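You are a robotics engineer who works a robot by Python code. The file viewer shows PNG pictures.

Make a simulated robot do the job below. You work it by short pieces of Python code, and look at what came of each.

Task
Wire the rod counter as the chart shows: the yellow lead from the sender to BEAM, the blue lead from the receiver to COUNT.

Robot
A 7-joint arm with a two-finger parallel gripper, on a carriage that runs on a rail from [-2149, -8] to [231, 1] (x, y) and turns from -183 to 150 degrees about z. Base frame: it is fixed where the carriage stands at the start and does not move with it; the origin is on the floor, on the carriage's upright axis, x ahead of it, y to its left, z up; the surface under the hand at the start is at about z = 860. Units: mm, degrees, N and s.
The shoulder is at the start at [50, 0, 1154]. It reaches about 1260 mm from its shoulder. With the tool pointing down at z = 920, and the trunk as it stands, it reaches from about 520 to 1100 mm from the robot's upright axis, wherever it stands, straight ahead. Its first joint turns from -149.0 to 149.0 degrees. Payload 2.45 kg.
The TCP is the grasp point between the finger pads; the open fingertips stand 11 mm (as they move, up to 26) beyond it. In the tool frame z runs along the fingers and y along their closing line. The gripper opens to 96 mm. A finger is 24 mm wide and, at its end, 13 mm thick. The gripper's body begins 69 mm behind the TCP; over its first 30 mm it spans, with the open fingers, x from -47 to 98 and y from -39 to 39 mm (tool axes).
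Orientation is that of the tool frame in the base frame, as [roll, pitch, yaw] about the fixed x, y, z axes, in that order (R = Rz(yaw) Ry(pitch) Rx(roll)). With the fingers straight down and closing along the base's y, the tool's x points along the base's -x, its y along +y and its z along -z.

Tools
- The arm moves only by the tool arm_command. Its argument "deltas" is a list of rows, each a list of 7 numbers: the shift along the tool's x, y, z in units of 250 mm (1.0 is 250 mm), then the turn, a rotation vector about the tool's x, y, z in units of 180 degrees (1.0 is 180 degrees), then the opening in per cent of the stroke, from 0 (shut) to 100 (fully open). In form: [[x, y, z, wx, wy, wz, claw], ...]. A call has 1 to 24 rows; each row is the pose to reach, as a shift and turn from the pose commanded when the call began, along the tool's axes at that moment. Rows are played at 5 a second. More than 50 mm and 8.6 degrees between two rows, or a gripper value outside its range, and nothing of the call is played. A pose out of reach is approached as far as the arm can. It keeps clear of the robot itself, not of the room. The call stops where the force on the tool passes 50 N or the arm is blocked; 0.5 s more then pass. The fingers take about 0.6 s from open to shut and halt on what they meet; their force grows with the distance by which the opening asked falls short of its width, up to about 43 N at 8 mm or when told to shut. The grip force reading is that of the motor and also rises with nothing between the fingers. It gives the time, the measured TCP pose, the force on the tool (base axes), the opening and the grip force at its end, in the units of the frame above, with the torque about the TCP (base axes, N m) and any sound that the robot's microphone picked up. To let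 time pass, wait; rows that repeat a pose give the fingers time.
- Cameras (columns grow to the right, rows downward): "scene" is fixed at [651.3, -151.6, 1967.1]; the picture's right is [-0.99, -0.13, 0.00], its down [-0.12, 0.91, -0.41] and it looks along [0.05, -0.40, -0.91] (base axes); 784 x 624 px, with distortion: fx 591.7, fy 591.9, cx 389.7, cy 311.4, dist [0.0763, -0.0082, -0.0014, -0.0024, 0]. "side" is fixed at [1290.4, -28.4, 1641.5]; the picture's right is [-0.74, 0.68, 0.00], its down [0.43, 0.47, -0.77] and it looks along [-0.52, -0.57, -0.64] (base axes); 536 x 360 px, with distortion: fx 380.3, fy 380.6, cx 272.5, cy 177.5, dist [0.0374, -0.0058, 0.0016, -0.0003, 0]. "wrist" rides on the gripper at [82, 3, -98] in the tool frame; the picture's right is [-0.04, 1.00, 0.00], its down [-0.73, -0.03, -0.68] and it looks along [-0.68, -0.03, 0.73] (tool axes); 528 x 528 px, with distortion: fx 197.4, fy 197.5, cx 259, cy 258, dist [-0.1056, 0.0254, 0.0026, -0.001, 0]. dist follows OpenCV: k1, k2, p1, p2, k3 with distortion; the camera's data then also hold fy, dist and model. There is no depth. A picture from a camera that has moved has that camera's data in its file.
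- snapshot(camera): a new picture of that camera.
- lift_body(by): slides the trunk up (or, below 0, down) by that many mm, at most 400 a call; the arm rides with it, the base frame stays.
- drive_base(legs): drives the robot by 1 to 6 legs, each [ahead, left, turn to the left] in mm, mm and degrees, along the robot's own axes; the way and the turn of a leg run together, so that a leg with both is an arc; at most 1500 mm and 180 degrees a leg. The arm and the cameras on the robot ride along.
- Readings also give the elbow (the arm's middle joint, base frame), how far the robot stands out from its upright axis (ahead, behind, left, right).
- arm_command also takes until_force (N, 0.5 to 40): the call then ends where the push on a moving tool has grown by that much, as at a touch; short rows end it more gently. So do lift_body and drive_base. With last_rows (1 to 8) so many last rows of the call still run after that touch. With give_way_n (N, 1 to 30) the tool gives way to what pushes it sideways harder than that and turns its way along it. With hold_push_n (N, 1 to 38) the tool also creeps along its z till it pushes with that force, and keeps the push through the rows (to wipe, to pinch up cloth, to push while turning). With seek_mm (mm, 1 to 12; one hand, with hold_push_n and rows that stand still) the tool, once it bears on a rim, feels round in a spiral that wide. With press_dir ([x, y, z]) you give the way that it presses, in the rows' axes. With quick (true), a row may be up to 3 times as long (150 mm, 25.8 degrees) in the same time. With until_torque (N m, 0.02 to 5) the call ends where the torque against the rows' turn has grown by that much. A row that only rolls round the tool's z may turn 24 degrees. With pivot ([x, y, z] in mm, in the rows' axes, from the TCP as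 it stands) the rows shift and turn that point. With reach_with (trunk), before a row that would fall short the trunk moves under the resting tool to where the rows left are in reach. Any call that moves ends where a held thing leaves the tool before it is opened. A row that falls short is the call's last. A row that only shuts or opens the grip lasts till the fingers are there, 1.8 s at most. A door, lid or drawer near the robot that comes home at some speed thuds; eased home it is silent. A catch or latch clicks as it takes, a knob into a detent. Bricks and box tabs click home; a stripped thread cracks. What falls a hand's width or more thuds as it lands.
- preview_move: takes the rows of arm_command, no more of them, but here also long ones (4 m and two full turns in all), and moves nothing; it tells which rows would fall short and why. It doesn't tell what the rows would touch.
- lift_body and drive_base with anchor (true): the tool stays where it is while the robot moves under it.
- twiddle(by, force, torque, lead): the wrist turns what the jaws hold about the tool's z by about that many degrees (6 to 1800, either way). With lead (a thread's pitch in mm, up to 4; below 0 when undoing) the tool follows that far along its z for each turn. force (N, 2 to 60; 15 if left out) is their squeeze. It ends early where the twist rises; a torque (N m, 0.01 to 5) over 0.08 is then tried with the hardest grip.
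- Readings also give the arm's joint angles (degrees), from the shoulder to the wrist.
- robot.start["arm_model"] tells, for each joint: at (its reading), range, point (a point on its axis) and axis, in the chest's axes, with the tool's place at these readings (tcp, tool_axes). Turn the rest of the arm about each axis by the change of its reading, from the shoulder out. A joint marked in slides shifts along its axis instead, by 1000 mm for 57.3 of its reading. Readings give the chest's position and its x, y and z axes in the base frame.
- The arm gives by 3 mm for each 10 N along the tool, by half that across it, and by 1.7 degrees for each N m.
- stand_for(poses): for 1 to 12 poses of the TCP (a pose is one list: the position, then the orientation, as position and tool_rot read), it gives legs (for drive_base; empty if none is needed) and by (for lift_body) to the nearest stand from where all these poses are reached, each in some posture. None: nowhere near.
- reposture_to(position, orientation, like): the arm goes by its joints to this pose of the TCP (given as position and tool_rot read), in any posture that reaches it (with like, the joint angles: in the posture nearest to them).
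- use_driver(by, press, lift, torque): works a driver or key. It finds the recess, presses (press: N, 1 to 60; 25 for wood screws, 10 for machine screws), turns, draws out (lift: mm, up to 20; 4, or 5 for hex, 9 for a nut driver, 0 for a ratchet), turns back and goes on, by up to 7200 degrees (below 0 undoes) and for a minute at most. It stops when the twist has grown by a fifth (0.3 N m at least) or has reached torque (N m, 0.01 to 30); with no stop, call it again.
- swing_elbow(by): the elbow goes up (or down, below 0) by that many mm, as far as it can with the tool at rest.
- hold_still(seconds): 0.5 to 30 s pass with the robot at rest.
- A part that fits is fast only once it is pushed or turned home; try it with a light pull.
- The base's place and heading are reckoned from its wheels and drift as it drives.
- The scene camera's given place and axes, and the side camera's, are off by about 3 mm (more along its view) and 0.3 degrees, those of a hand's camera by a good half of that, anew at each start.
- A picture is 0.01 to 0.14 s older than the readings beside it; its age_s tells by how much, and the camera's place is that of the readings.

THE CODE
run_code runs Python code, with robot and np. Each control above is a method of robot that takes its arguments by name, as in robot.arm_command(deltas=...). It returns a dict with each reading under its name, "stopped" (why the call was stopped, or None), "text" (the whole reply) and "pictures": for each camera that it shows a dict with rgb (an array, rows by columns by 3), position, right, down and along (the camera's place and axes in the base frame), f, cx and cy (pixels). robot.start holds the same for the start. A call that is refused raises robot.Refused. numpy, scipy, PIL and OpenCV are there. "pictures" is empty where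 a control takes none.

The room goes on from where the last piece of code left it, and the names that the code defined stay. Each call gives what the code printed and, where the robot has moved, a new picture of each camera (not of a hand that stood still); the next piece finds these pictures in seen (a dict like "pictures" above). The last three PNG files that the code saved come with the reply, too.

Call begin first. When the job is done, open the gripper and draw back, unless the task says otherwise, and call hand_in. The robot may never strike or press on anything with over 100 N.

Request:
begin()

```text
The code runs in /workdir/runs/start0.
t: 0.0
position: [249.7, -865.1, 1181.0]
tool_rot: [179.9, 0.0, 180.0]
contact_force: [0.0, -0.4, -0.6]
torque: [-0.04, 0.0, 0.01]
finger_gap: 96.1
gripper_force: 0.1
joint angles: [77.0, 105.3, 13.5, 12.8, 0.0, -105.3, -77.0]
elbow: [227.4, -770.8, 1369.2]
trunk travel left (down, up): [-659.0, 51.0]
robot x, y, heading: [1.7, 0.7, -0.1]
stands out: [442.0, 2359.0, 261.0, 935.0]
chest position: [0.2, -0.1, 1154.3]
chest axes: [[1.0, 0.0, 0.0], [0.0, 1.0, 0.0], [0.0, 0.0, 1.0]]
at 0 s; pictures: scene, wrist, side
```

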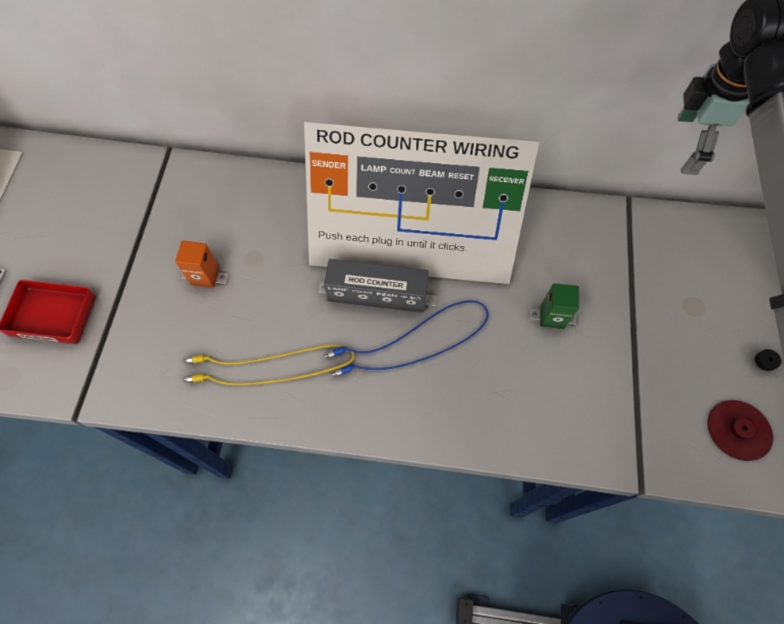

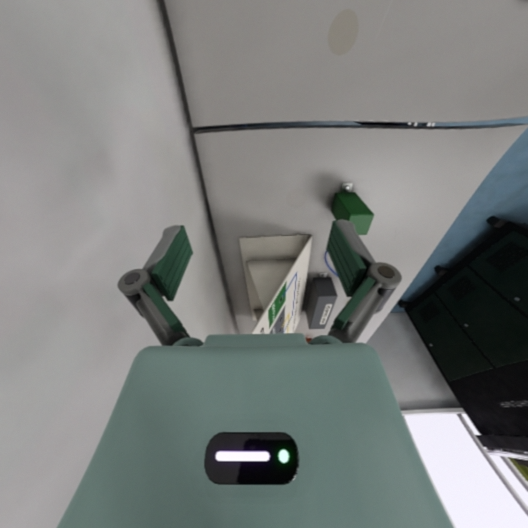

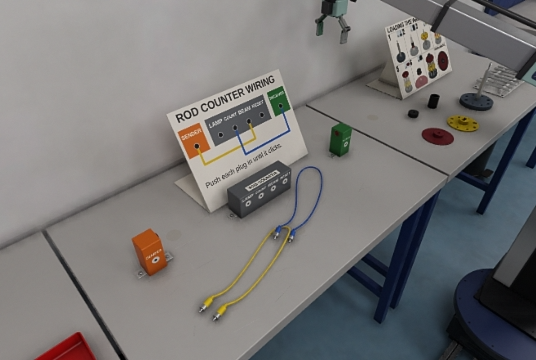

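```python
import cv2, json
from PIL import Image
s=robot.start
for k,v in s.items():
    if k not in('pictures','text'): print(k,v)
for k,p in s['pictures'].items():
    print(k,{a:(b if a!='rgb' else b.shape) for a,b in p.items()})
def crop(p,x0,y0,x1,y1,sc,name):
    im=p['rgb'][y0:y1,x0:x1]
    im=cv2.resize(im,None,fx=sc,fy=sc,interpolation=cv2.INTER_CUBIC)
    Image.fromarray(im).save(name)
crop(s['pictures']['scene'],160,220,400,410,5,'a.png')
crop(s['pictures']['scene'],380,220,620,410,5,'b.png')
crop(s['pictures']['side'],120,100,380,340,4,'c.png')
```

```text
stopped None
t 0.0
position [249.7, -865.1, 1181.0]
tool_rot [179.9, 0.0, 180.0]
contact_force [0.0, -0.4, -0.6]
torque [-0.04, 0.0, 0.01]
finger_gap 96.1
gripper_force 0.1
joint angles [77.0, 105.3, 13.5, 12.8, 0.0, -105.3, -77.0]
elbow [227.4, -770.8, 1369.2]
trunk travel left (down, up) [-659.0, 51.0]
robot x, y, heading [1.7, 0.7, -0.1]
stands out [442.0, 2359.0, 261.0, 935.0]
chest position [0.2, -0.1, 1154.3]
chest axes [[1.0, 0.0, 0.0], [0.0, 1.0, 0.0], [0.0, 0.0, 1.0]]
arm_model {'at': [76.98, 105.34, 13.55, 12.85, 0.0, -105.34, -76.98], 'range': [[-147.0, 147.0], [38.0, 138.0], [0.0, 17.0], [0.0, 17.0], [-164.0, 164.0], [-115.0, 115.0], [-172.0, 172.0]], 'point': [[50.0, 0.0, -130.0], [50.0, 0.0, 0.0], [175.2, -541.6, 152.5], [228.3, -771.1, 217.1], [228.3, -771.1, 217.1], [250.0, -865.1, 243.6], [250.0, -865.1, 178.6]], 'axis': [[0.0, 0.0, -1.0], [-0.9743, -0.2252, 0.0], [0.2172, -0.9396, 0.2645], [0.2172, -0.9396, 0.2645], [0.2172, -0.9396, 0.2645], [-0.9743, -0.2252, 0.0], [0.0, 0.0, -1.0]], 'slides': [False, False, True, True, False, False, False], 'tcp': [250.0, -865.1, 27.0], 'tool_axes': [[-1.0, 0.0001, 0.0], [0.0001, 1.0, 0.0], [0.0, 0.0, -1.0]]}
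scene {'position': array([ 651.3, -151.6, 1967.1]), 'right': array([-0.9912, -0.1325,  0.    ]), 'down': array([-0.1211,  0.9057, -0.4062]), 'along': array([ 0.0538, -0.4027, -0.9138]), 'f': 591.7, 'cx': 389.7, 'cy': 311.4, 'fy': 591.9, 'dist': array([ 0.0763, -0.0082, -0.0014, -0.0024,  0.    ]), 'model': 'radial', 'age_s': 0.037, 'rgb': (624, 784, 3)}
wrist {'position': array([ 168.7, -863.1, 1278.7]), 'right': array([ 0.0397,  0.9992, -0.    ]), 'down': array([ 0.7333, -0.029 ,  0.6792]), 'along': array([ 0.6787, -0.027 , -0.7339]), 'f': 197.4, 'cx': 259.0, 'cy': 258.0, 'fy': 197.5, 'dist': array([-0.1056,  0.0254,  0.0026, -0.001 ,  0.    ]), 'model': 'radial', 'age_s': 0.019, 'rgb': (528, 528, 3)}
side {'position': array([1290.4,  -28.4, 1641.5]), 'right': array([-0.7371,  0.6757,  0.    ]), 'down': array([ 0.4298,  0.4689, -0.7716]), 'along': array([-0.5214, -0.5688, -0.6361]), 'f': 380.3, 'cx': 272.5, 'cy': 177.5, 'fy': 380.6, 'dist': array([ 0.0374, -0.0058,  0.0016, -0.0003,  0.    ]), 'model': 'radial', 'age_s': 0.045, 'rgb': (360, 536, 3)}
at 0 s; pictures: a.png, b.png, c.png
```

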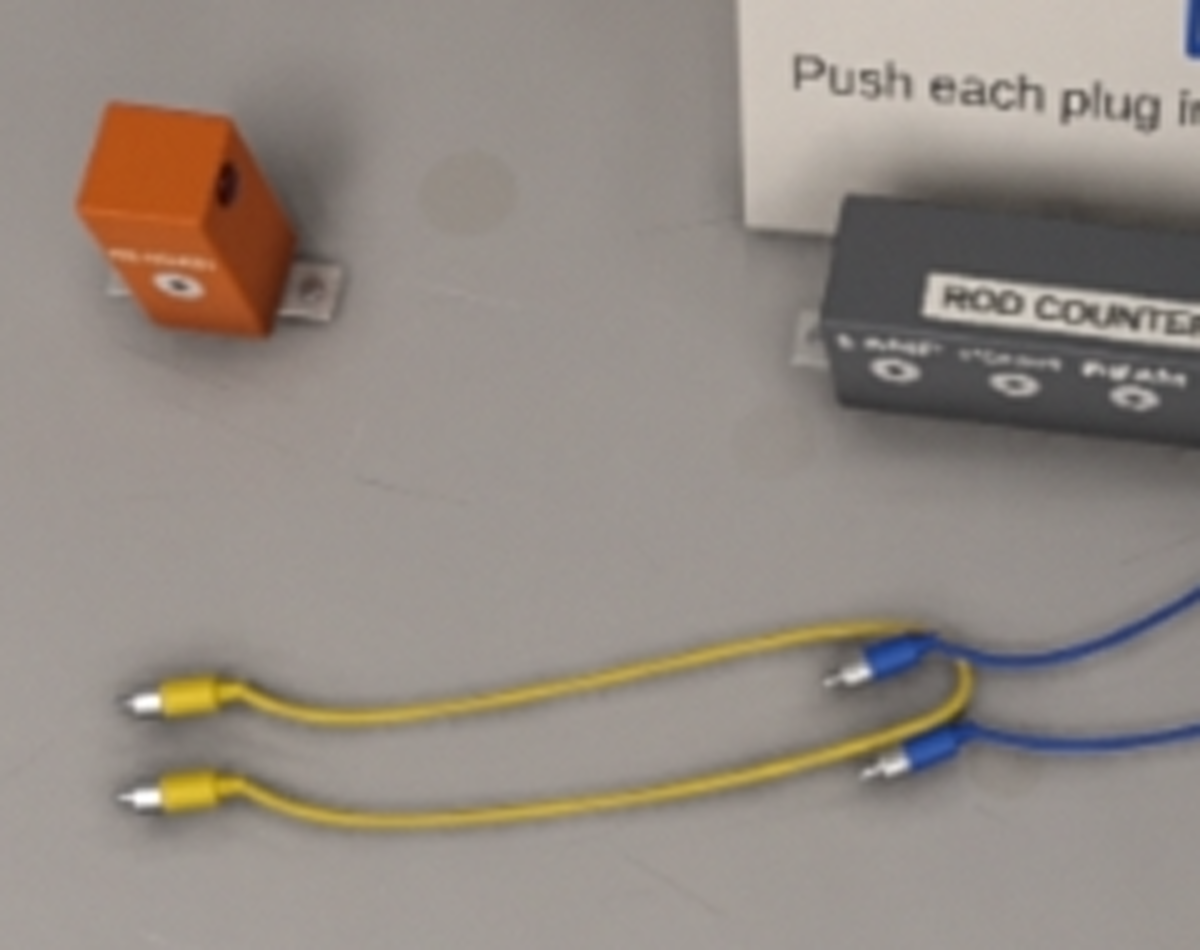

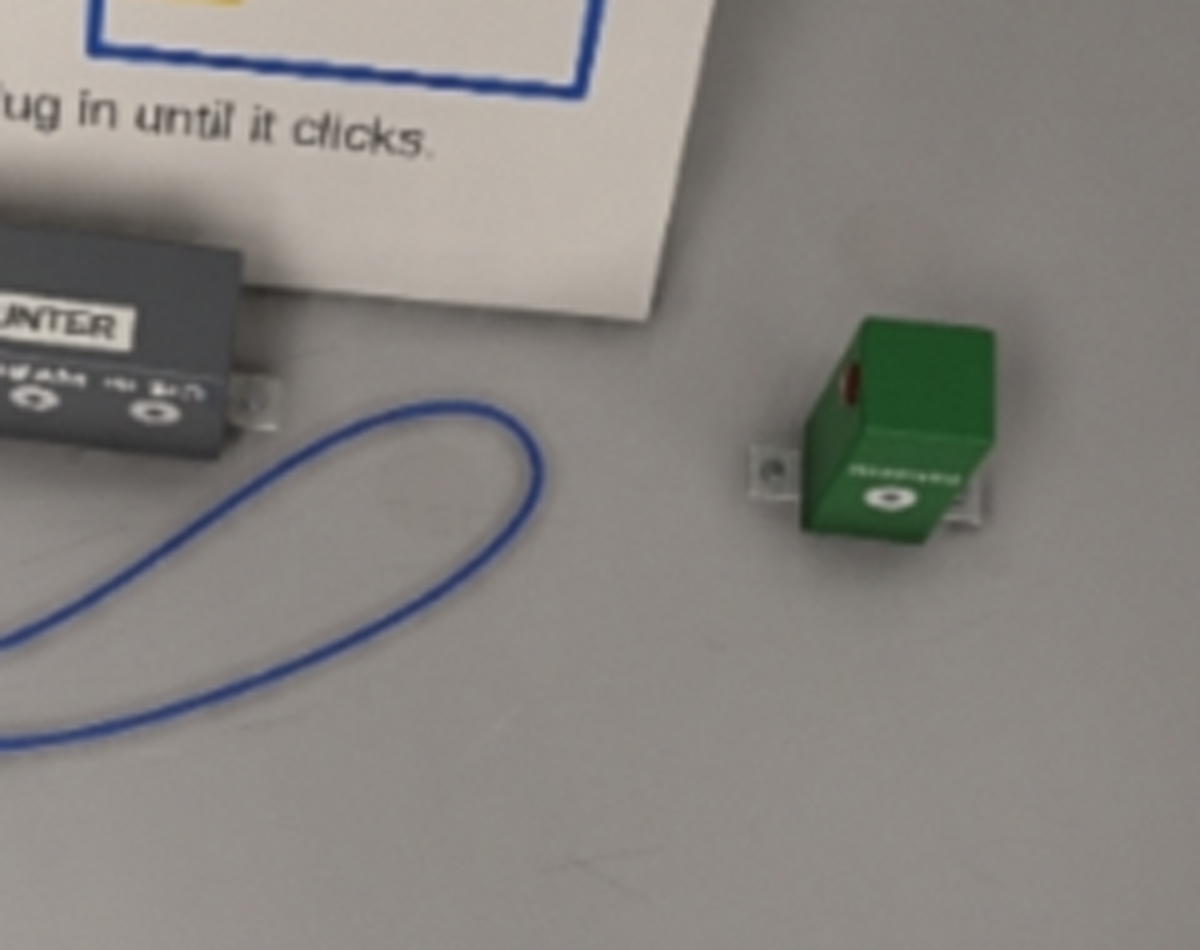

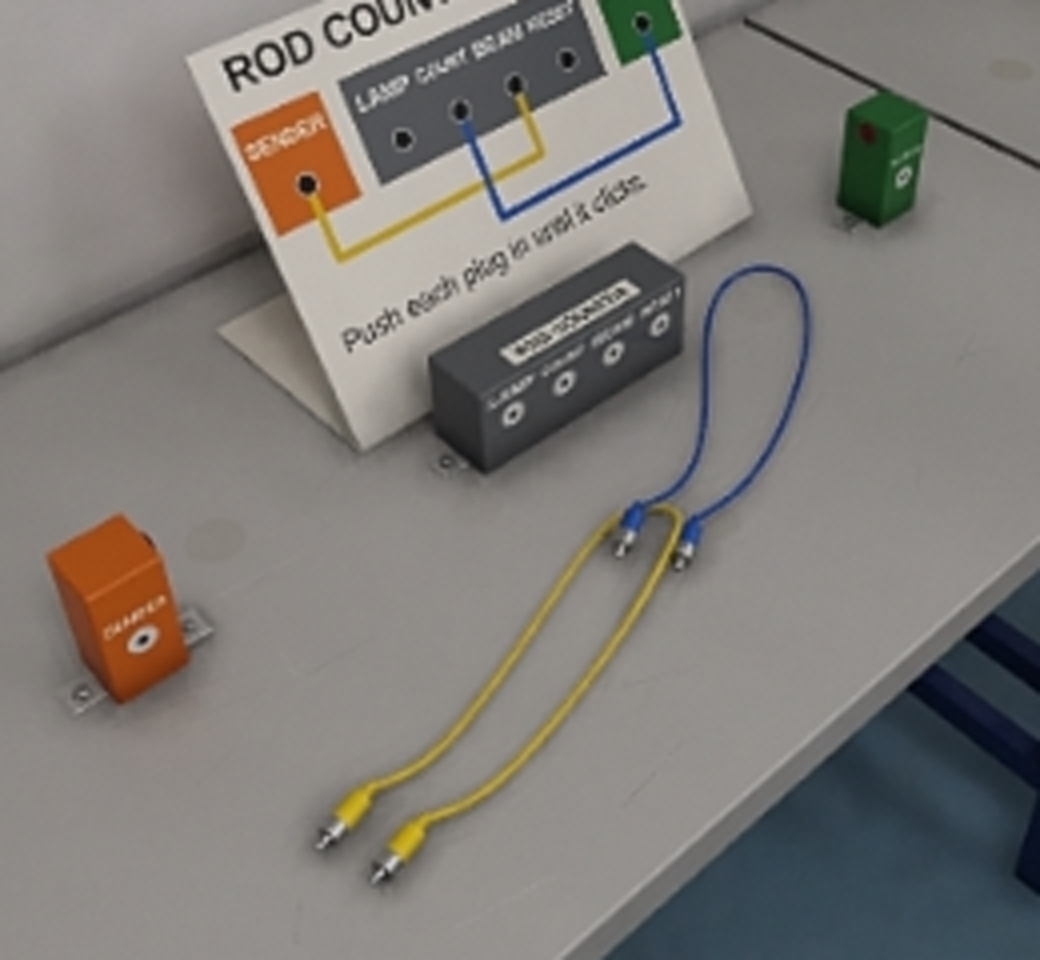

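```python
from scipy.spatial.transform import Rotation as Rot
np.set_printoptions(precision=2,suppress=True,linewidth=160)
def KD(p): return np.array([[p['f'],0,p['cx']],[0,p.get('fy',p['f']),p['cy']],[0,0,1.]]),np.array(p['dist'],float)
def CR(p):
    M=np.array([p['right'],p['down'],p['along']],float).T
    u,_,vt=np.linalg.svd(M); return u@vt
def ray(p,uv):
    K,D=KD(p)
    n=cv2.undistortPointsIter(np.array([[uv]],float),K,D,None,None,(3,100,1e-10))[0,0]
    d=CR(p)@np.array([n[0],n[1],1.]); return np.array(p['position'],float),d/np.linalg.norm(d)
def proj(p,X):
    K,D=KD(p); X=np.atleast_2d(np.array(X,float))
    Xc=(X-p['position'])@CR(p)
    return cv2.projectPoints(Xc,np.zeros(3),np.zeros(3),K,D)[0][:,0]
def onz(p,uv,z):
    o,d=ray(p,uv); return o+d*(z-o[2])/d[2]
def tri(obs):
    A=np.zeros((3,3));b=np.zeros(3);rs=[]
    for p,uv in obs:
        o,d=ray(p,uv);M=np.eye(3)-np.outer(d,d);A+=M;b+=M@o;rs.append((o,M))
    X=np.linalg.solve(A,b); return X,np.array([np.linalg.norm(M@(X-o)) for o,M in rs])
S0=s['pictures']['scene'];D0=s['pictures']['side']
def a_(x,y): return (160+(x+.5)/5-.5,220+(y+.5)/5-.5)
def b_(x,y): return (380+(x+.5)/5-.5,220+(y+.5)/5-.5)
def c_(x,y): return (120+(x+.5)/4-.5,100+(y+.5)/4-.5)
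pts={'sender':(a_(178,286),c_(143,639)),'lamp':(a_(895,370),c_(513,413)),'count':(a_(1015,384),c_(564,382)),'beam':(a_(1134,398),c_(613,353)),'reset':(b_(154,411),c_(659,324)),'recv':(b_(890,497),c_(903,177)),
'y1tip':(a_(120,703),c_(320,846)),'y1back':(a_(218,693),c_(364,796)),'y2tip':(a_(120,798),c_(374,882)),'y2back':(a_(218,789),c_(418,828)),
'b1tip':(a_(825,684),c_(617,555)),'b1back':(a_(918,648),c_(636,511)),'b2tip':(a_(862,776),c_(678,568)),'b2back':(a_(953,741),c_(693,524)),
'ctopFL':(a_(822,320),c_(476,390)),'ctopFR':(b_(230,372),c_(685,274)),'cbotFL':(a_(842,404),c_(484,472)),'stopFL':(a_(78,208),c_(88,592)),'stopFR':(a_(200,224),c_(160,553)),'rtopFL':(b_(862,428),c_(889,130)),
'chartBL':(a_(746,228),c_(362,450)),'chartBR':(b_(648,320),c_(750,214))}
for k,(u,v) in pts.items():
    X,e=tri([(S0,u),(D0,v)]);print(k,X,e)
print(tri([(S0,(305,123)),(D0,(167,114))]),tri([(S0,(538,142)),(D0,(279,70))]))
print(onz(S0,(80,424),860),onz(S0,(637,493),860),onz(S0,(168,148),860),onz(S0,(629,197),860))
```

```text
sender [1105.   -639.68  914.81] [1.33 1.33]
lamp [ 819.01 -642.08  913.57] [1.51 1.51]
count [ 771.29 -642.77  912.84] [1.6 1.6]
beam [ 723.9  -643.03  912.27] [1.4 1.4]
reset [ 676.42 -643.84  912.33] [1.57 1.57]
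recv [ 389.8  -645.21  911.19] [1.31 1.31]
y1tip [1094.85 -478.05  877.78] [0.94 0.94]
y1back [1059.15 -486.85  878.  ] [1.07 1.07]
y2tip [1085.02 -441.48  876.01] [0.86 0.86]
y2back [1048.91 -449.34  878.66] [1.32 1.32]
b1tip [ 829.69 -523.12  873.88] [1.96 1.96]
b1back [ 795.66 -541.21  877.37] [1.77 1.77]
b2tip [ 808.56 -487.35  875.16] [1.66 1.66]
b2back [ 776.02 -505.47  878.34] [2.28 2.28]
ctopFL [ 845.52 -644.68  948.64] [3.1 3.1]
ctopFR [ 648.16 -648.08  943.28] [0.02 0.02]
cbotFL [ 844.93 -644.51  870.98] [2.24 2.24]
stopFL [1125.73 -640.52  972.78] [1.89 1.89]
stopFR [1080.68 -641.85  969.44] [1.99 1.99]
rtopFL [ 414.75 -646.87  967.28] [2.48 2.48]
chartBL [ 897.74 -716.77  875.54] [2.03 2.03]
chartBR [ 479.87 -732.68  869.52] [2.29 2.29]
(array([ 899.  , -864.92, 1130.84]), array([1.19, 1.19])) (array([ 484.63, -877.76, 1127.18]), array([1.23, 1.23]))
[1252.53 -337.72  860.  ] [ 233.76 -347.63  860.  ] [1272.4  -977.08  860.  ] [ 228.78 -983.03  860.  ]
at 0 s; pictures: none, as the robot has not moved
```

```python
def Rm(rpy): return Rot.from_euler('xyz',rpy,degrees=True).as_matrix()
def rpy(R): return Rot.from_matrix(R).as_euler('xyz',degrees=True)
def Rdown(yaw,tilt=0):
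    # tool x heading = yaw (deg), z down ; tilt about tool y
    return Rm([180,0,yaw])@Rot.from_euler('y',tilt,degrees=True).as_matrix()
class St: pass
st=St(); st.last=s; st.p=np.array(s['position'],float); st.R=Rm(s['tool_rot']); st.g=100.
def brief(r):
    print('t',r['t'],'pos',r['position'],'rot',r['tool_rot'],'F',r['contact_force'],'T',r['torque'],'gap',r['finger_gap'],'gf',r['gripper_force'],'stopped',r['stopped'])
    for l in r['text'].split('\n'):
        if not l.startswith(('t:','position','tool_rot','contact_force','torque','finger_gap','gripper_force','joint angles','elbow','trunk travel','robot x','stands out','chest')): print('   |',l)
def sync(r):
    st.last=r; st.p=np.array(r['position'],float); st.R=Rm(r['tool_rot'])
def mkrows(way,p0,R0):
    return [list((R0.T@(p-p0))/250)+list(Rot.from_matrix(R0.T@R).as_rotvec()/np.pi)+[float(g)] for p,R,g in way]
def line(p0,R0,p1,R1,g,step,astep):
    rv=Rot.from_matrix(R0.T@R1).as_rotvec()
    n=int(max(1,np.ceil(np.linalg.norm(p1-p0)/step-1e-6),np.ceil(np.degrees(np.linalg.norm(rv))/astep-1e-6)))
    return [(p0+(p1-p0)*i/n,R0@Rot.from_rotvec(rv*i/n).as_matrix(),g) for i in range(1,n+1)]
def play(way,quiet=False,**kw):
    r=None
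    while way:
        ch,way=way[:24],way[24:]
        r=robot.arm_command(deltas=mkrows(ch,st.p,st.R),**kw)
        st.last=r; st.g=ch[-1][2]
        if r['stopped']:
            sync(r);break
        st.p,st.R=ch[-1][0].copy(),ch[-1][1].copy()
    if not quiet or r['stopped']: brief(r)
    return r
def go(p=None,R=None,g=None,step=30,astep=6,hold=0,quiet=False,**kw):
    p=st.p if p is None else np.array(p,float); R=st.R if R is None else R; g=st.g if g is None else g
    way=line(st.p,st.R,p,R,g,step,astep); way+= [way[-1]]*hold
    return play(way,quiet,**kw)
poses=[[1105,-615,912,180,0,90],[390,-615,912,180,0,90],[1070,-484,875,180,0,194],[1105,-560,1000,180,0,90]]
r=robot.stand_for(poses=poses); print(r['text'])
r=go([250,-560,1150],Rdown(180)); print(r['text'])
```

```text
legs: None
by: None
t 2.8 pos [249.9, -561.4, 1146.4] rot [-179.8, 0.0, 179.9] F [-0.1, -0.3, -0.3] T [0.03, -0.01, 0.0] gap 96.1 gf 0.0 stopped None
   | joints allow a turn about the tool's z of: [240.0, -100.0]
t: 2.8
position: [249.9, -561.4, 1146.4]
tool_rot: [-179.8, 0.0, 179.9]
contact_force: [-0.1, -0.3, -0.3]
torque: [0.03, -0.01, 0.0]
finger_gap: 96.1
gripper_force: 0.0
joint angles: [70.3, 109.4, 5.2, 4.6, -0.1, -109.3, -70.3]
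elbow: [219.3, -470.7, 1334.4]
joints allow a turn about the tool's z of: [240.0, -100.0]
trunk travel left (down, up): [-659.0, 51.0]
robot x, y, heading: [1.7, 0.7, -0.1]
stands out: [442.0, 2359.0, 261.0, 631.0]
chest position: [0.2, -0.2, 1154.3]
chest axes: [[1.0, 0.0, 0.0], [0.0, 1.0, 0.0001], [0.0, -0.0001, 1.0]]
at 3 s; pictures: scene, wrist, side
```

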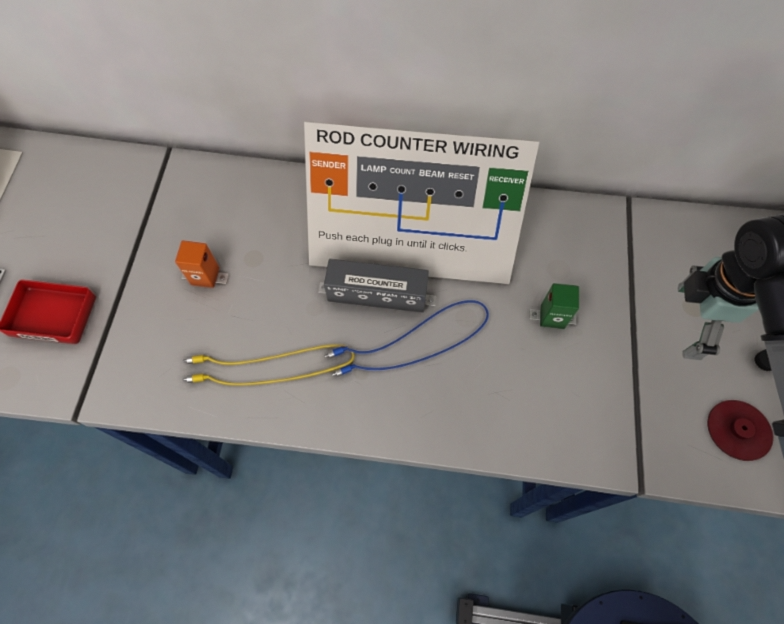

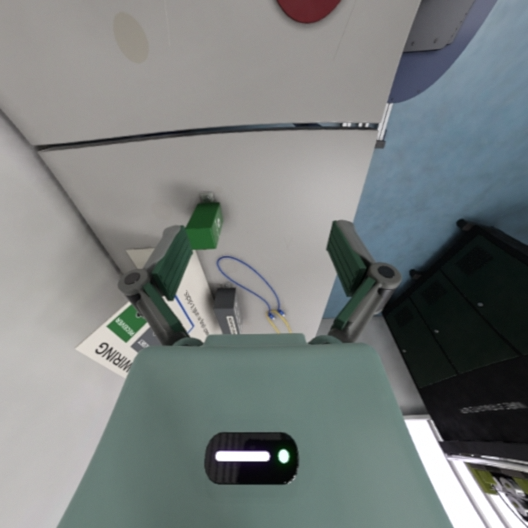

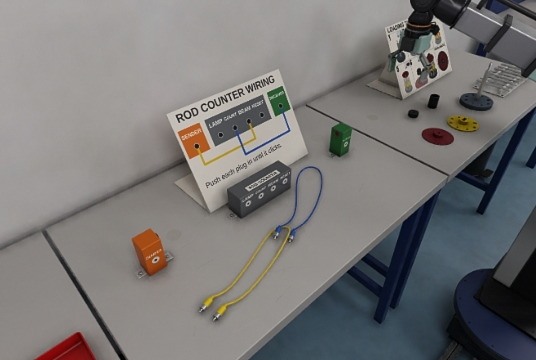

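```python
r=robot.hold_still(seconds=0.5); brief(r)
for P in poses+[[1105,-600,912,180,0,90],[771,-615,912,180,0,90],[800,-530,875,180,0,205]]:
    print(P, robot.stand_for(poses=[P])['text'].replace('\n',' '))
```

```text
t 3.3 pos [249.9, -561.4, 1146.3] rot [-179.9, 0.0, 180.0] F [-0.6, 0.9, 0.2] T [0.02, 0.04, -0.02] gap 96.1 gf 0.0 stopped None
   | mean force: [0.02, -0.1, 0.37]
[1105, -615, 912, 180, 0, 90] legs: None by: None
[390, -615, 912, 180, 0, 90] legs: [] by: 0.0
[1070, -484, 875, 180, 0, 194] legs: [[228.8, 0.8, 0.0]] by: 0.0
[1105, -560, 1000, 180, 0, 90] legs: None by: None
[1105, -600, 912, 180, 0, 90] legs: None by: None
[771, -615, 912, 180, 0, 90] legs: [[151.4, 0.6, 0.0]] by: 0.0
[800, -530, 875, 180, 0, 205] legs: [[146.4, 0.5, 0.0]] by: 0.0
at 3 s; pictures: scene, wrist, side
```

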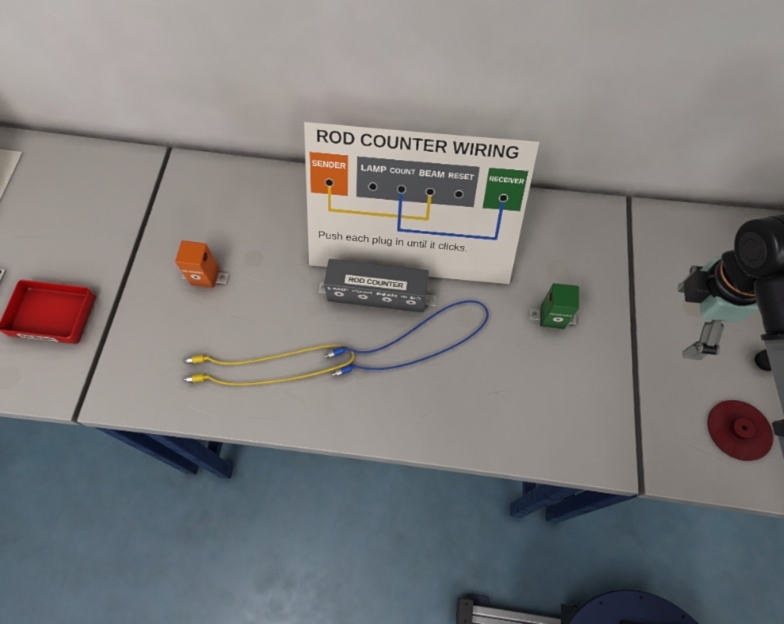

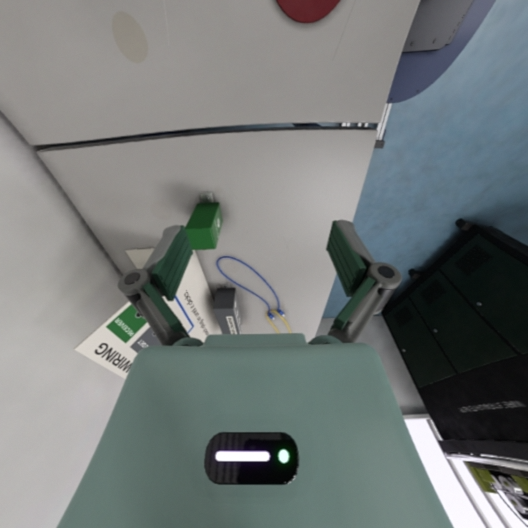

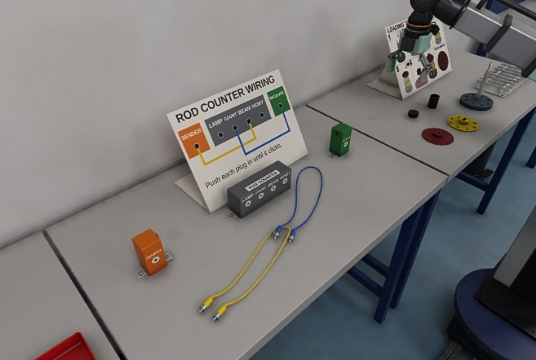

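```python
r=robot.drive_base(legs=[[228,0,0]]); print(r['text']); sync(r)
def prev(p,R):
    r=robot.preview_move(deltas=mkrows([(np.array(p,float),R,st.g)],st.p,st.R)); print(p,r['text'].replace('\n',' | '))
prev([1105,-615,912],Rdown(90))
prev([1105,-625,912],Rdown(90))
prev([1105,-560,1000],Rdown(90))
prev([390,-615,912],Rdown(90))
prev([390,-560,912],Rdown(90))
```

```text
t: 5.3
position: [475.3, -559.6, 1147.2]
tool_rot: [-180.0, 0.0, -179.8]
contact_force: [0.2, -0.2, -0.6]
torque: [-0.02, 0.0, 0.02]
finger_gap: 96.1
gripper_force: 0.1
joint angles: [70.3, 109.4, 5.2, 4.6, 0.0, -109.4, -70.3]
elbow: [445.2, -470.7, 1333.3]
trunk travel left (down, up): [-659.0, 51.0]
robot x, y, heading: [221.9, 2.4, 0.3]
stands out: [298.0, 2581.0, 261.0, 631.0]
chest position: [221.1, 1.3, 1154.5]
chest axes: [[1.0, 0.0032, 0.0002], [-0.0032, 1.0, 0.0], [-0.0002, 0.0, 1.0]]
[1105, -615, 912] every row is in reach
[1105, -625, 912] every row is in reach
[1105, -560, 1000] every row is in reach
[390, -615, 912] every row is in reach
[390, -560, 912] every row is in reach
at 5 s; pictures: scene, wrist, side
```

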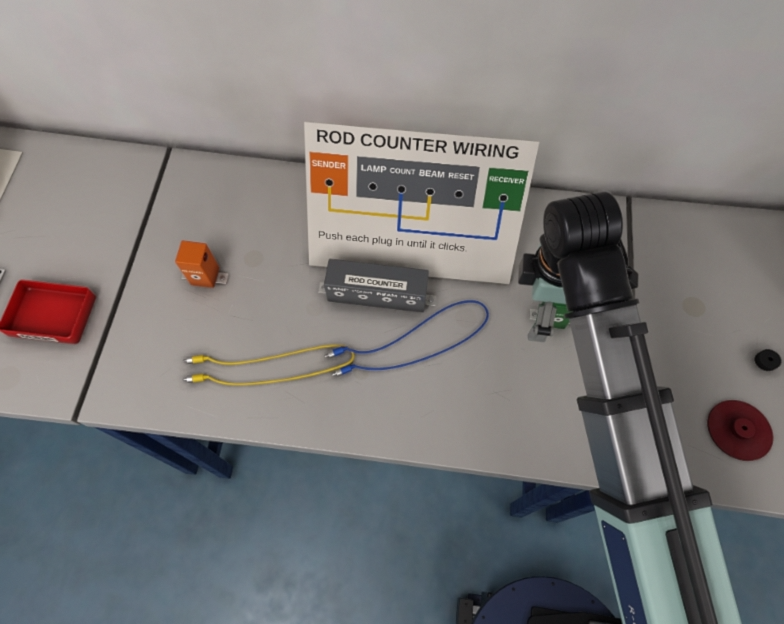

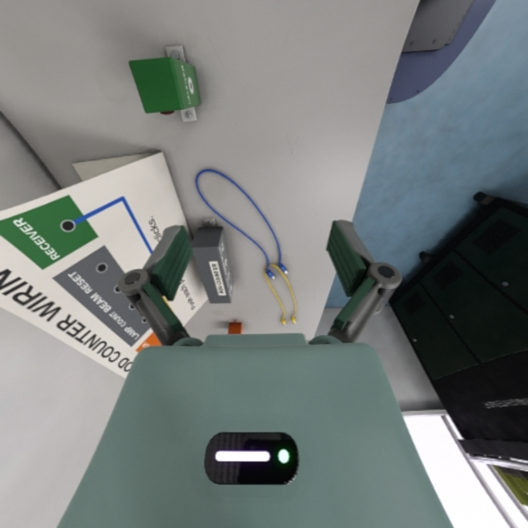

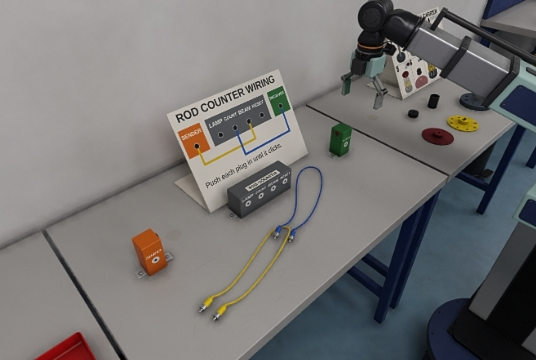

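```python
V={}
def snap(name=None,cam='wrist'):
    r=robot.snapshot(camera=cam); p=r['pictures'][cam]
    p=dict(p); p['tcp']=np.array(st.last['position'],float); p['R']=Rm(st.last['tool_rot'])
    if name: V[name]=p
    return p
def show(p,name,box=(0,0,528,528),sc=2,marks=None,grid=0):
    x0,y0,x1,y1=[int(round(b)) for b in box]
    x0=max(x0,0);y0=max(y0,0)
    im=cv2.resize(np.ascontiguousarray(p['rgb'][y0:y1,x0:x1]),None,fx=sc,fy=sc,interpolation=cv2.INTER_CUBIC)
    T=lambda u,v:(int(round((u-x0+.5)*sc-.5)),int(round((v-y0+.5)*sc-.5)))
    if grid:
        for u in range((x0//grid+1)*grid,x1,grid):
            x=T(u,0)[0]; cv2.line(im,(x,0),(x,10),(255,0,0),1); cv2.putText(im,str(u),(x-14,24),0,0.45,(255,0,0),1,cv2.LINE_AA)
        for v in range((y0//grid+1)*grid,y1,grid):
            y=T(0,v)[1]; cv2.line(im,(0,y),(10,y),(255,0,0),1); cv2.putText(im,str(v),(12,y+4),0,0.45,(255,0,0),1,cv2.LINE_AA)
    if marks is not None:
        for u,v in marks: cv2.drawMarker(im,T(u,v),(255,0,255),cv2.MARKER_CROSS,9,1)
    if name: Image.fromarray(im).save(name)
    return im
go([600,-520,1080],Rdown(135),quiet=True)
go([748,-540,1000],Rdown(90),hold=2)
snap('c0')
go([748,-590,930],hold=2,step=20)
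show(snap('c1'),'a.png')
show(V['c0'],'b.png')
```

```text
t 9.5 pos [747.5, -541.4, 1001.5] rot [-179.9, 0.2, 90.2] F [-0.6, -0.4, -0.2] T [-0.03, -0.04, 0.02] gap 96.1 gf 0.0 stopped None
   | mean force: [1.25, 0.27, -0.12]
   | joints allow a turn about the tool's z of: [130.0, -210.0]
t 11.0 pos [749.7, -590.1, 929.8] rot [-179.9, 0.0, 90.2] F [-0.3, -0.3, 0.0] T [-0.02, -0.01, 0.02] gap 96.1 gf 0.0 stopped None
   | mean force: [-0.08, -0.35, -0.61]
   | joints allow a turn about the tool's z of: [130.0, -210.0]
at 11 s; pictures: scene, wrist, side, a.png, b.png
```

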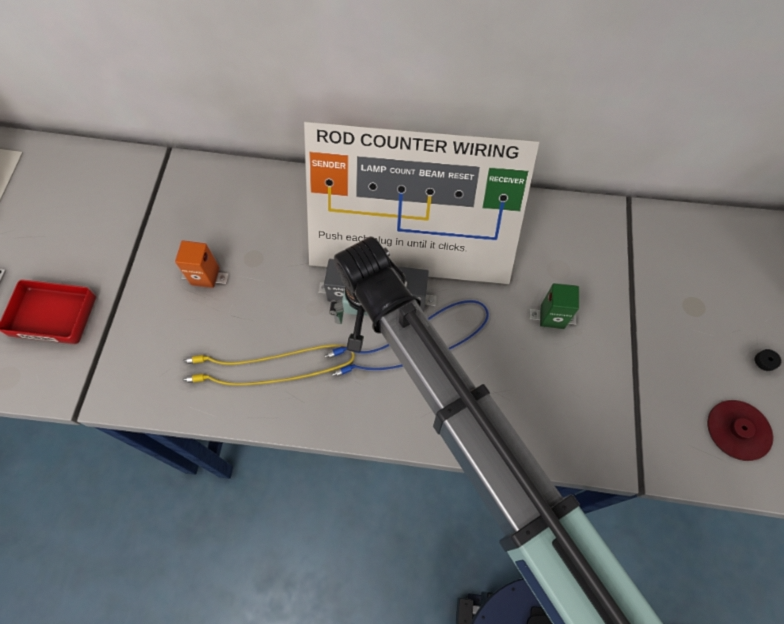

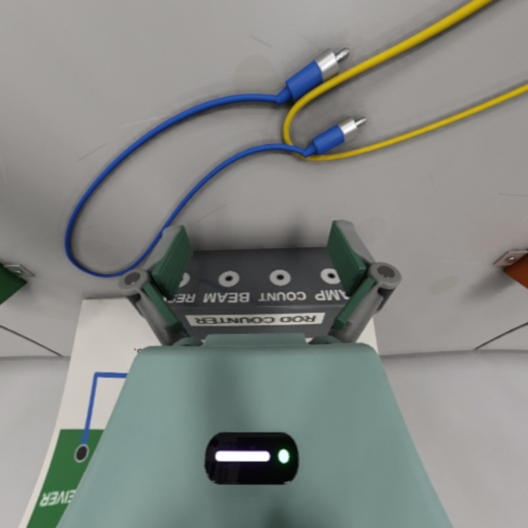

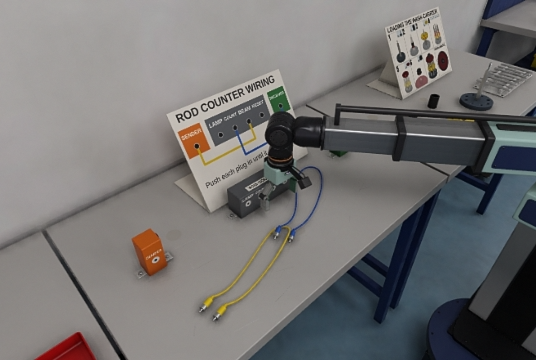

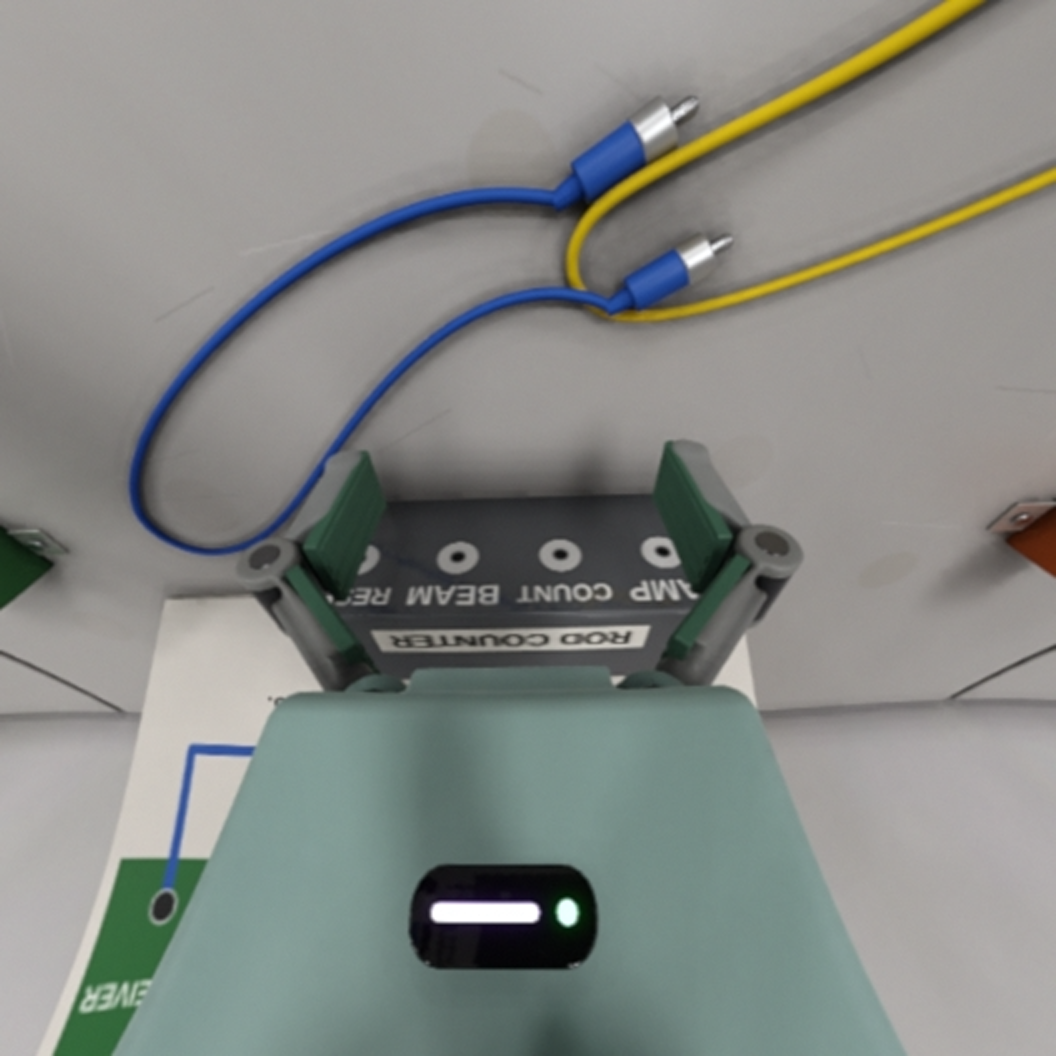

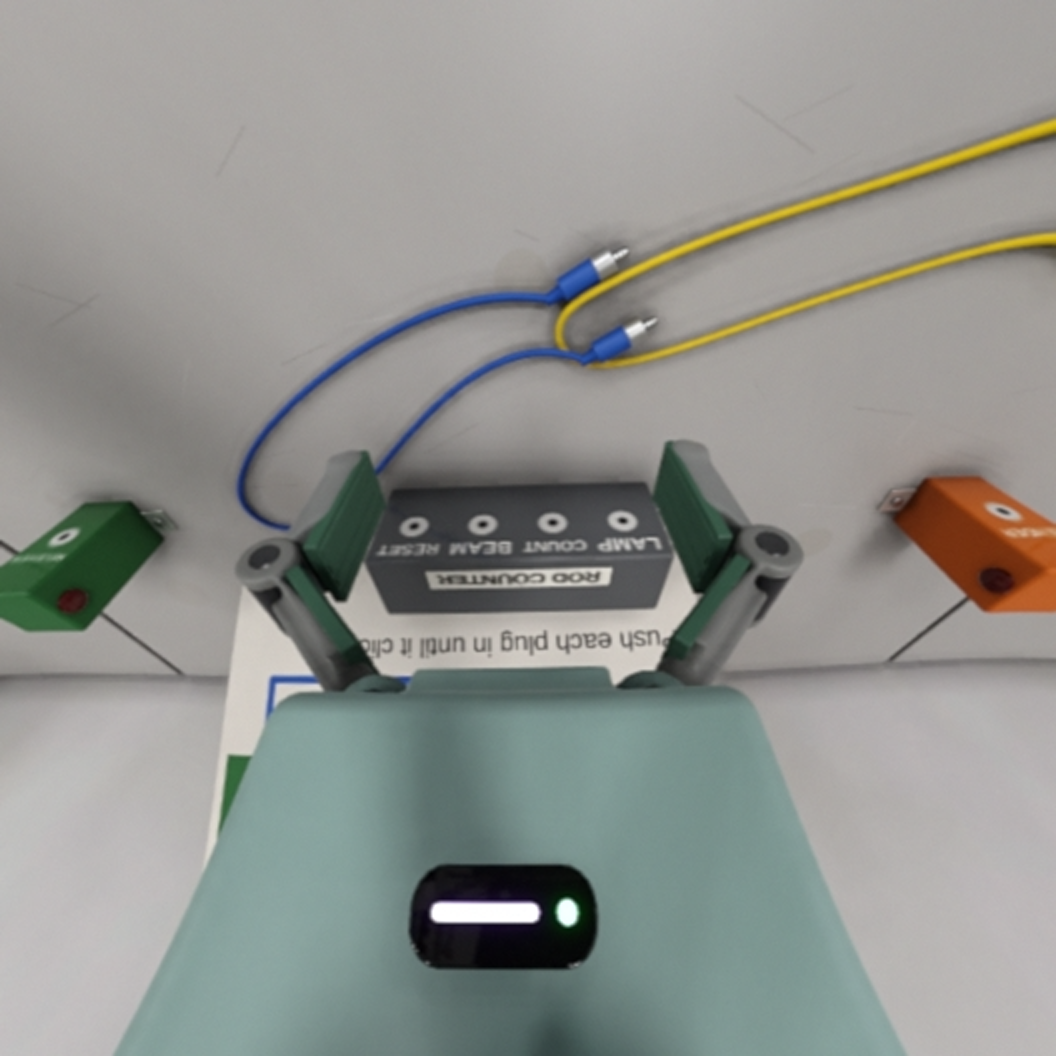

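```python
def view(name,p,R):
    go(p,R,hold=2,quiet=True); print(name,st.last['position'],st.last['tool_rot']); return snap(name)
view('c2',[748,-520,920],Rdown(90))
view('c3',[790,-585,925],Rdown(125))
view('c4',[705,-585,925],Rdown(55))
view('c5',[748,-605,965],Rdown(90))
go([560,-560,980],quiet=True)
view('r0',[390,-595,925],Rdown(90))
view('r1',[390,-540,920],Rdown(90))
view('r2',[420,-585,925],Rdown(125))
view('r3',[365,-585,925],Rdown(58))
def mosaic(names,name,cols=2):
    ims=[V[n]['rgb'][:400] for n in names]
    while len(ims)%cols: ims.append(ims[0]*0)
    Image.fromarray(np.vstack([np.hstack(ims[i:i+cols]) for i in range(0,len(ims),cols)])).save(name)
mosaic(['c2','c3','c4','c5'],'a.png');mosaic(['r0','r1','r2','r3'],'b.png')
```

```text
c2 [746.3, -519.5, 920.6] [-179.9, 0.1, 90.2]
c3 [788.4, -585.5, 924.9] [180.0, -0.2, 124.9]
c4 [706.2, -584.9, 926.0] [179.8, -0.2, 54.9]
c5 [749.6, -604.3, 964.0] [-180.0, 0.0, 90.1]
r0 [389.8, -595.3, 925.3] [179.9, 0.0, 90.0]
r1 [389.2, -541.4, 921.7] [-180.0, 0.1, 90.0]
r2 [420.8, -585.0, 925.0] [180.0, -0.1, 124.9]
r3 [364.6, -584.3, 925.3] [179.9, -0.3, 57.8]
at 28 s; pictures: scene, wrist, side, a.png, b.png
```

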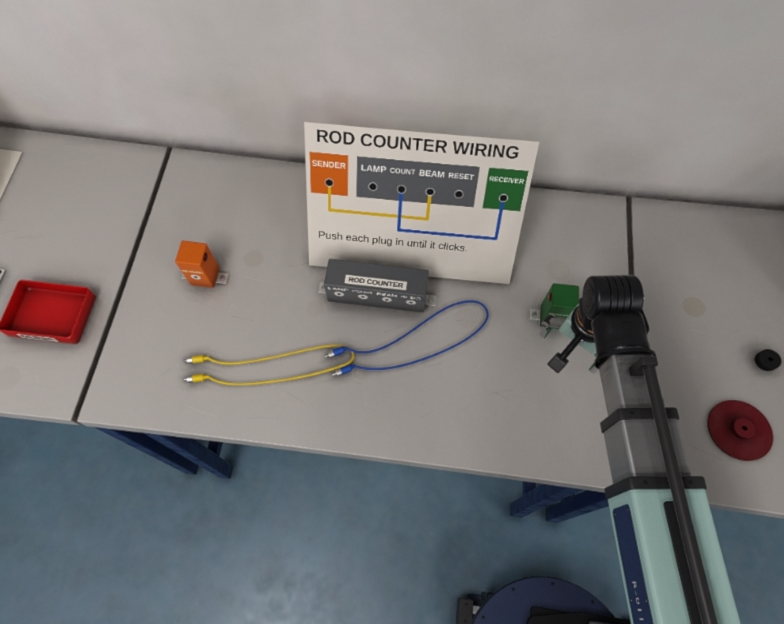

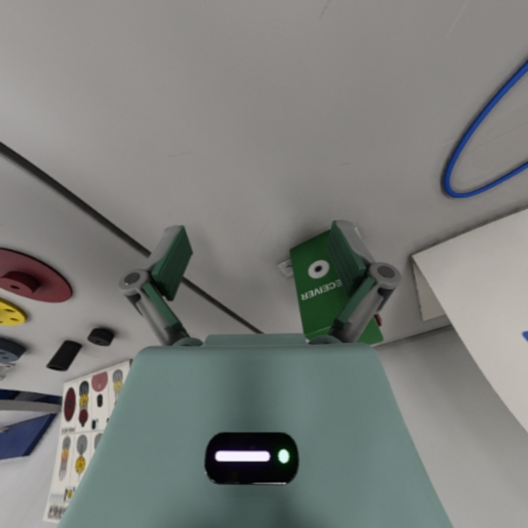

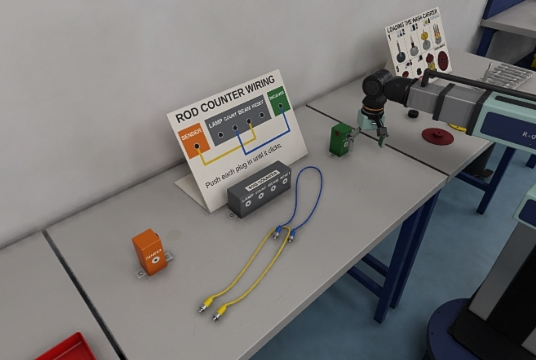

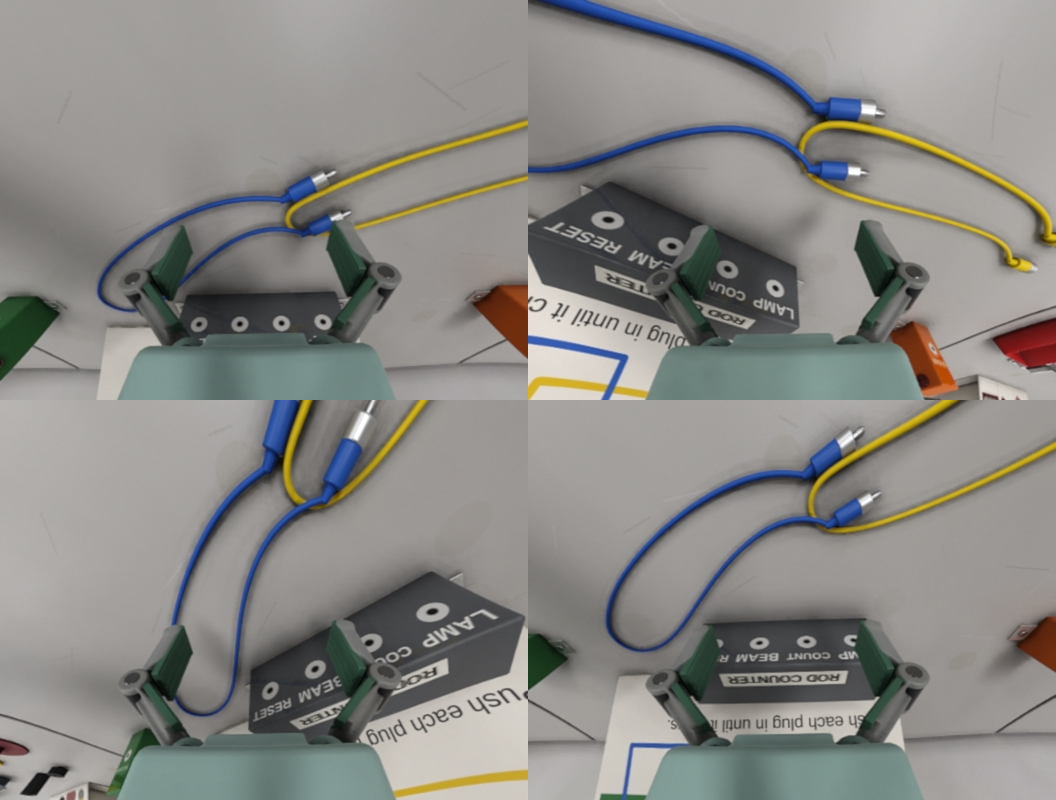

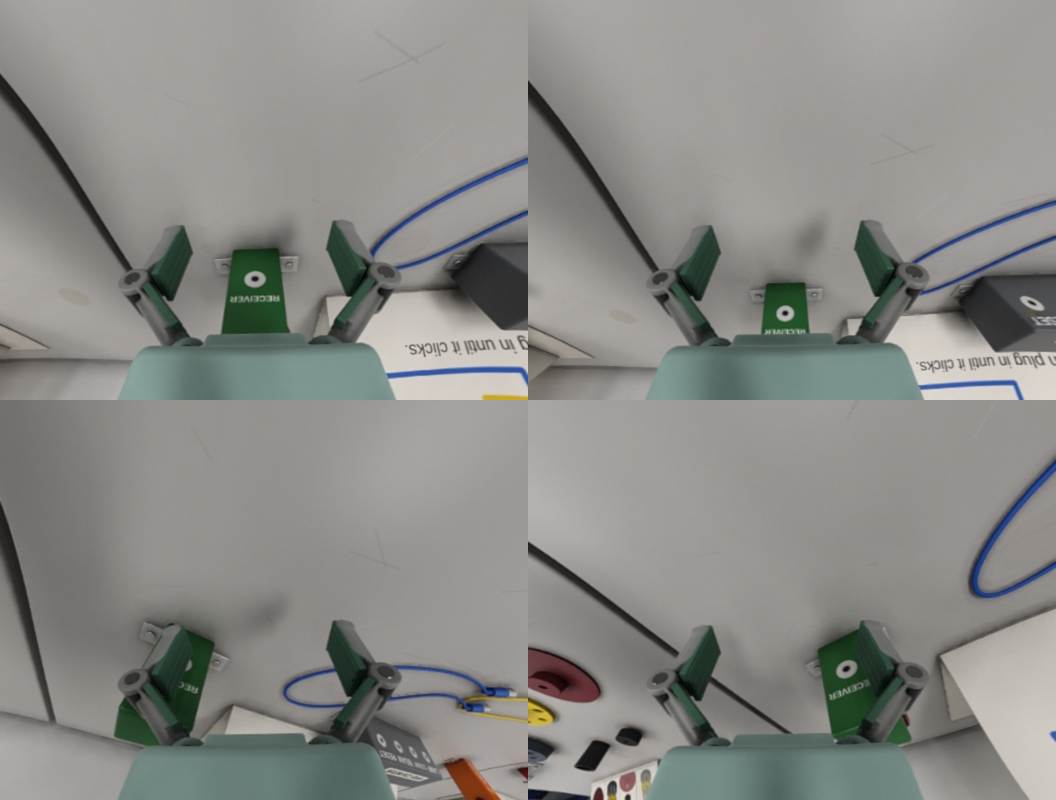

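```python
view('r4',[375,-590,935],Rdown(112))
view('r5',[390,-590,1000],Rdown(90))
go([750,-540,1000],quiet=True)
view('s0',[1100,-570,1000],Rdown(90))
view('s1',[1104,-595,925],Rdown(90))
view('s2',[1104,-540,925],Rdown(90))
view('s3',[1085,-590,935],Rdown(115))
view('s4',[1110,-590,935],Rdown(65))
mosaic(['r4','r5','s0','s1'],'a.png');mosaic(['s2','s3','s4'],'b.png')
print(st.last['joint angles'])
```

```text
r4 [375.0, -589.2, 935.8] [-180.0, 0.0, 112.0]
r5 [389.1, -588.6, 1000.1] [-179.9, 0.2, 90.2]
s0 [1100.5, -568.3, 1001.2] [-179.8, 0.1, 90.2]
s1 [1105.0, -595.0, 924.7] [180.0, 0.0, 90.3]
s2 [1105.4, -539.8, 925.1] [-179.9, 0.2, 90.0]
s3 [1084.9, -588.8, 935.5] [179.9, 0.1, 115.2]
s4 [1111.4, -589.8, 934.6] [-179.9, 0.1, 65.1]
[35.4, 89.9, 16.3, 16.1, -0.1, -89.9, 79.7]
at 44 s; pictures: scene, wrist, side, a.png, b.png
```

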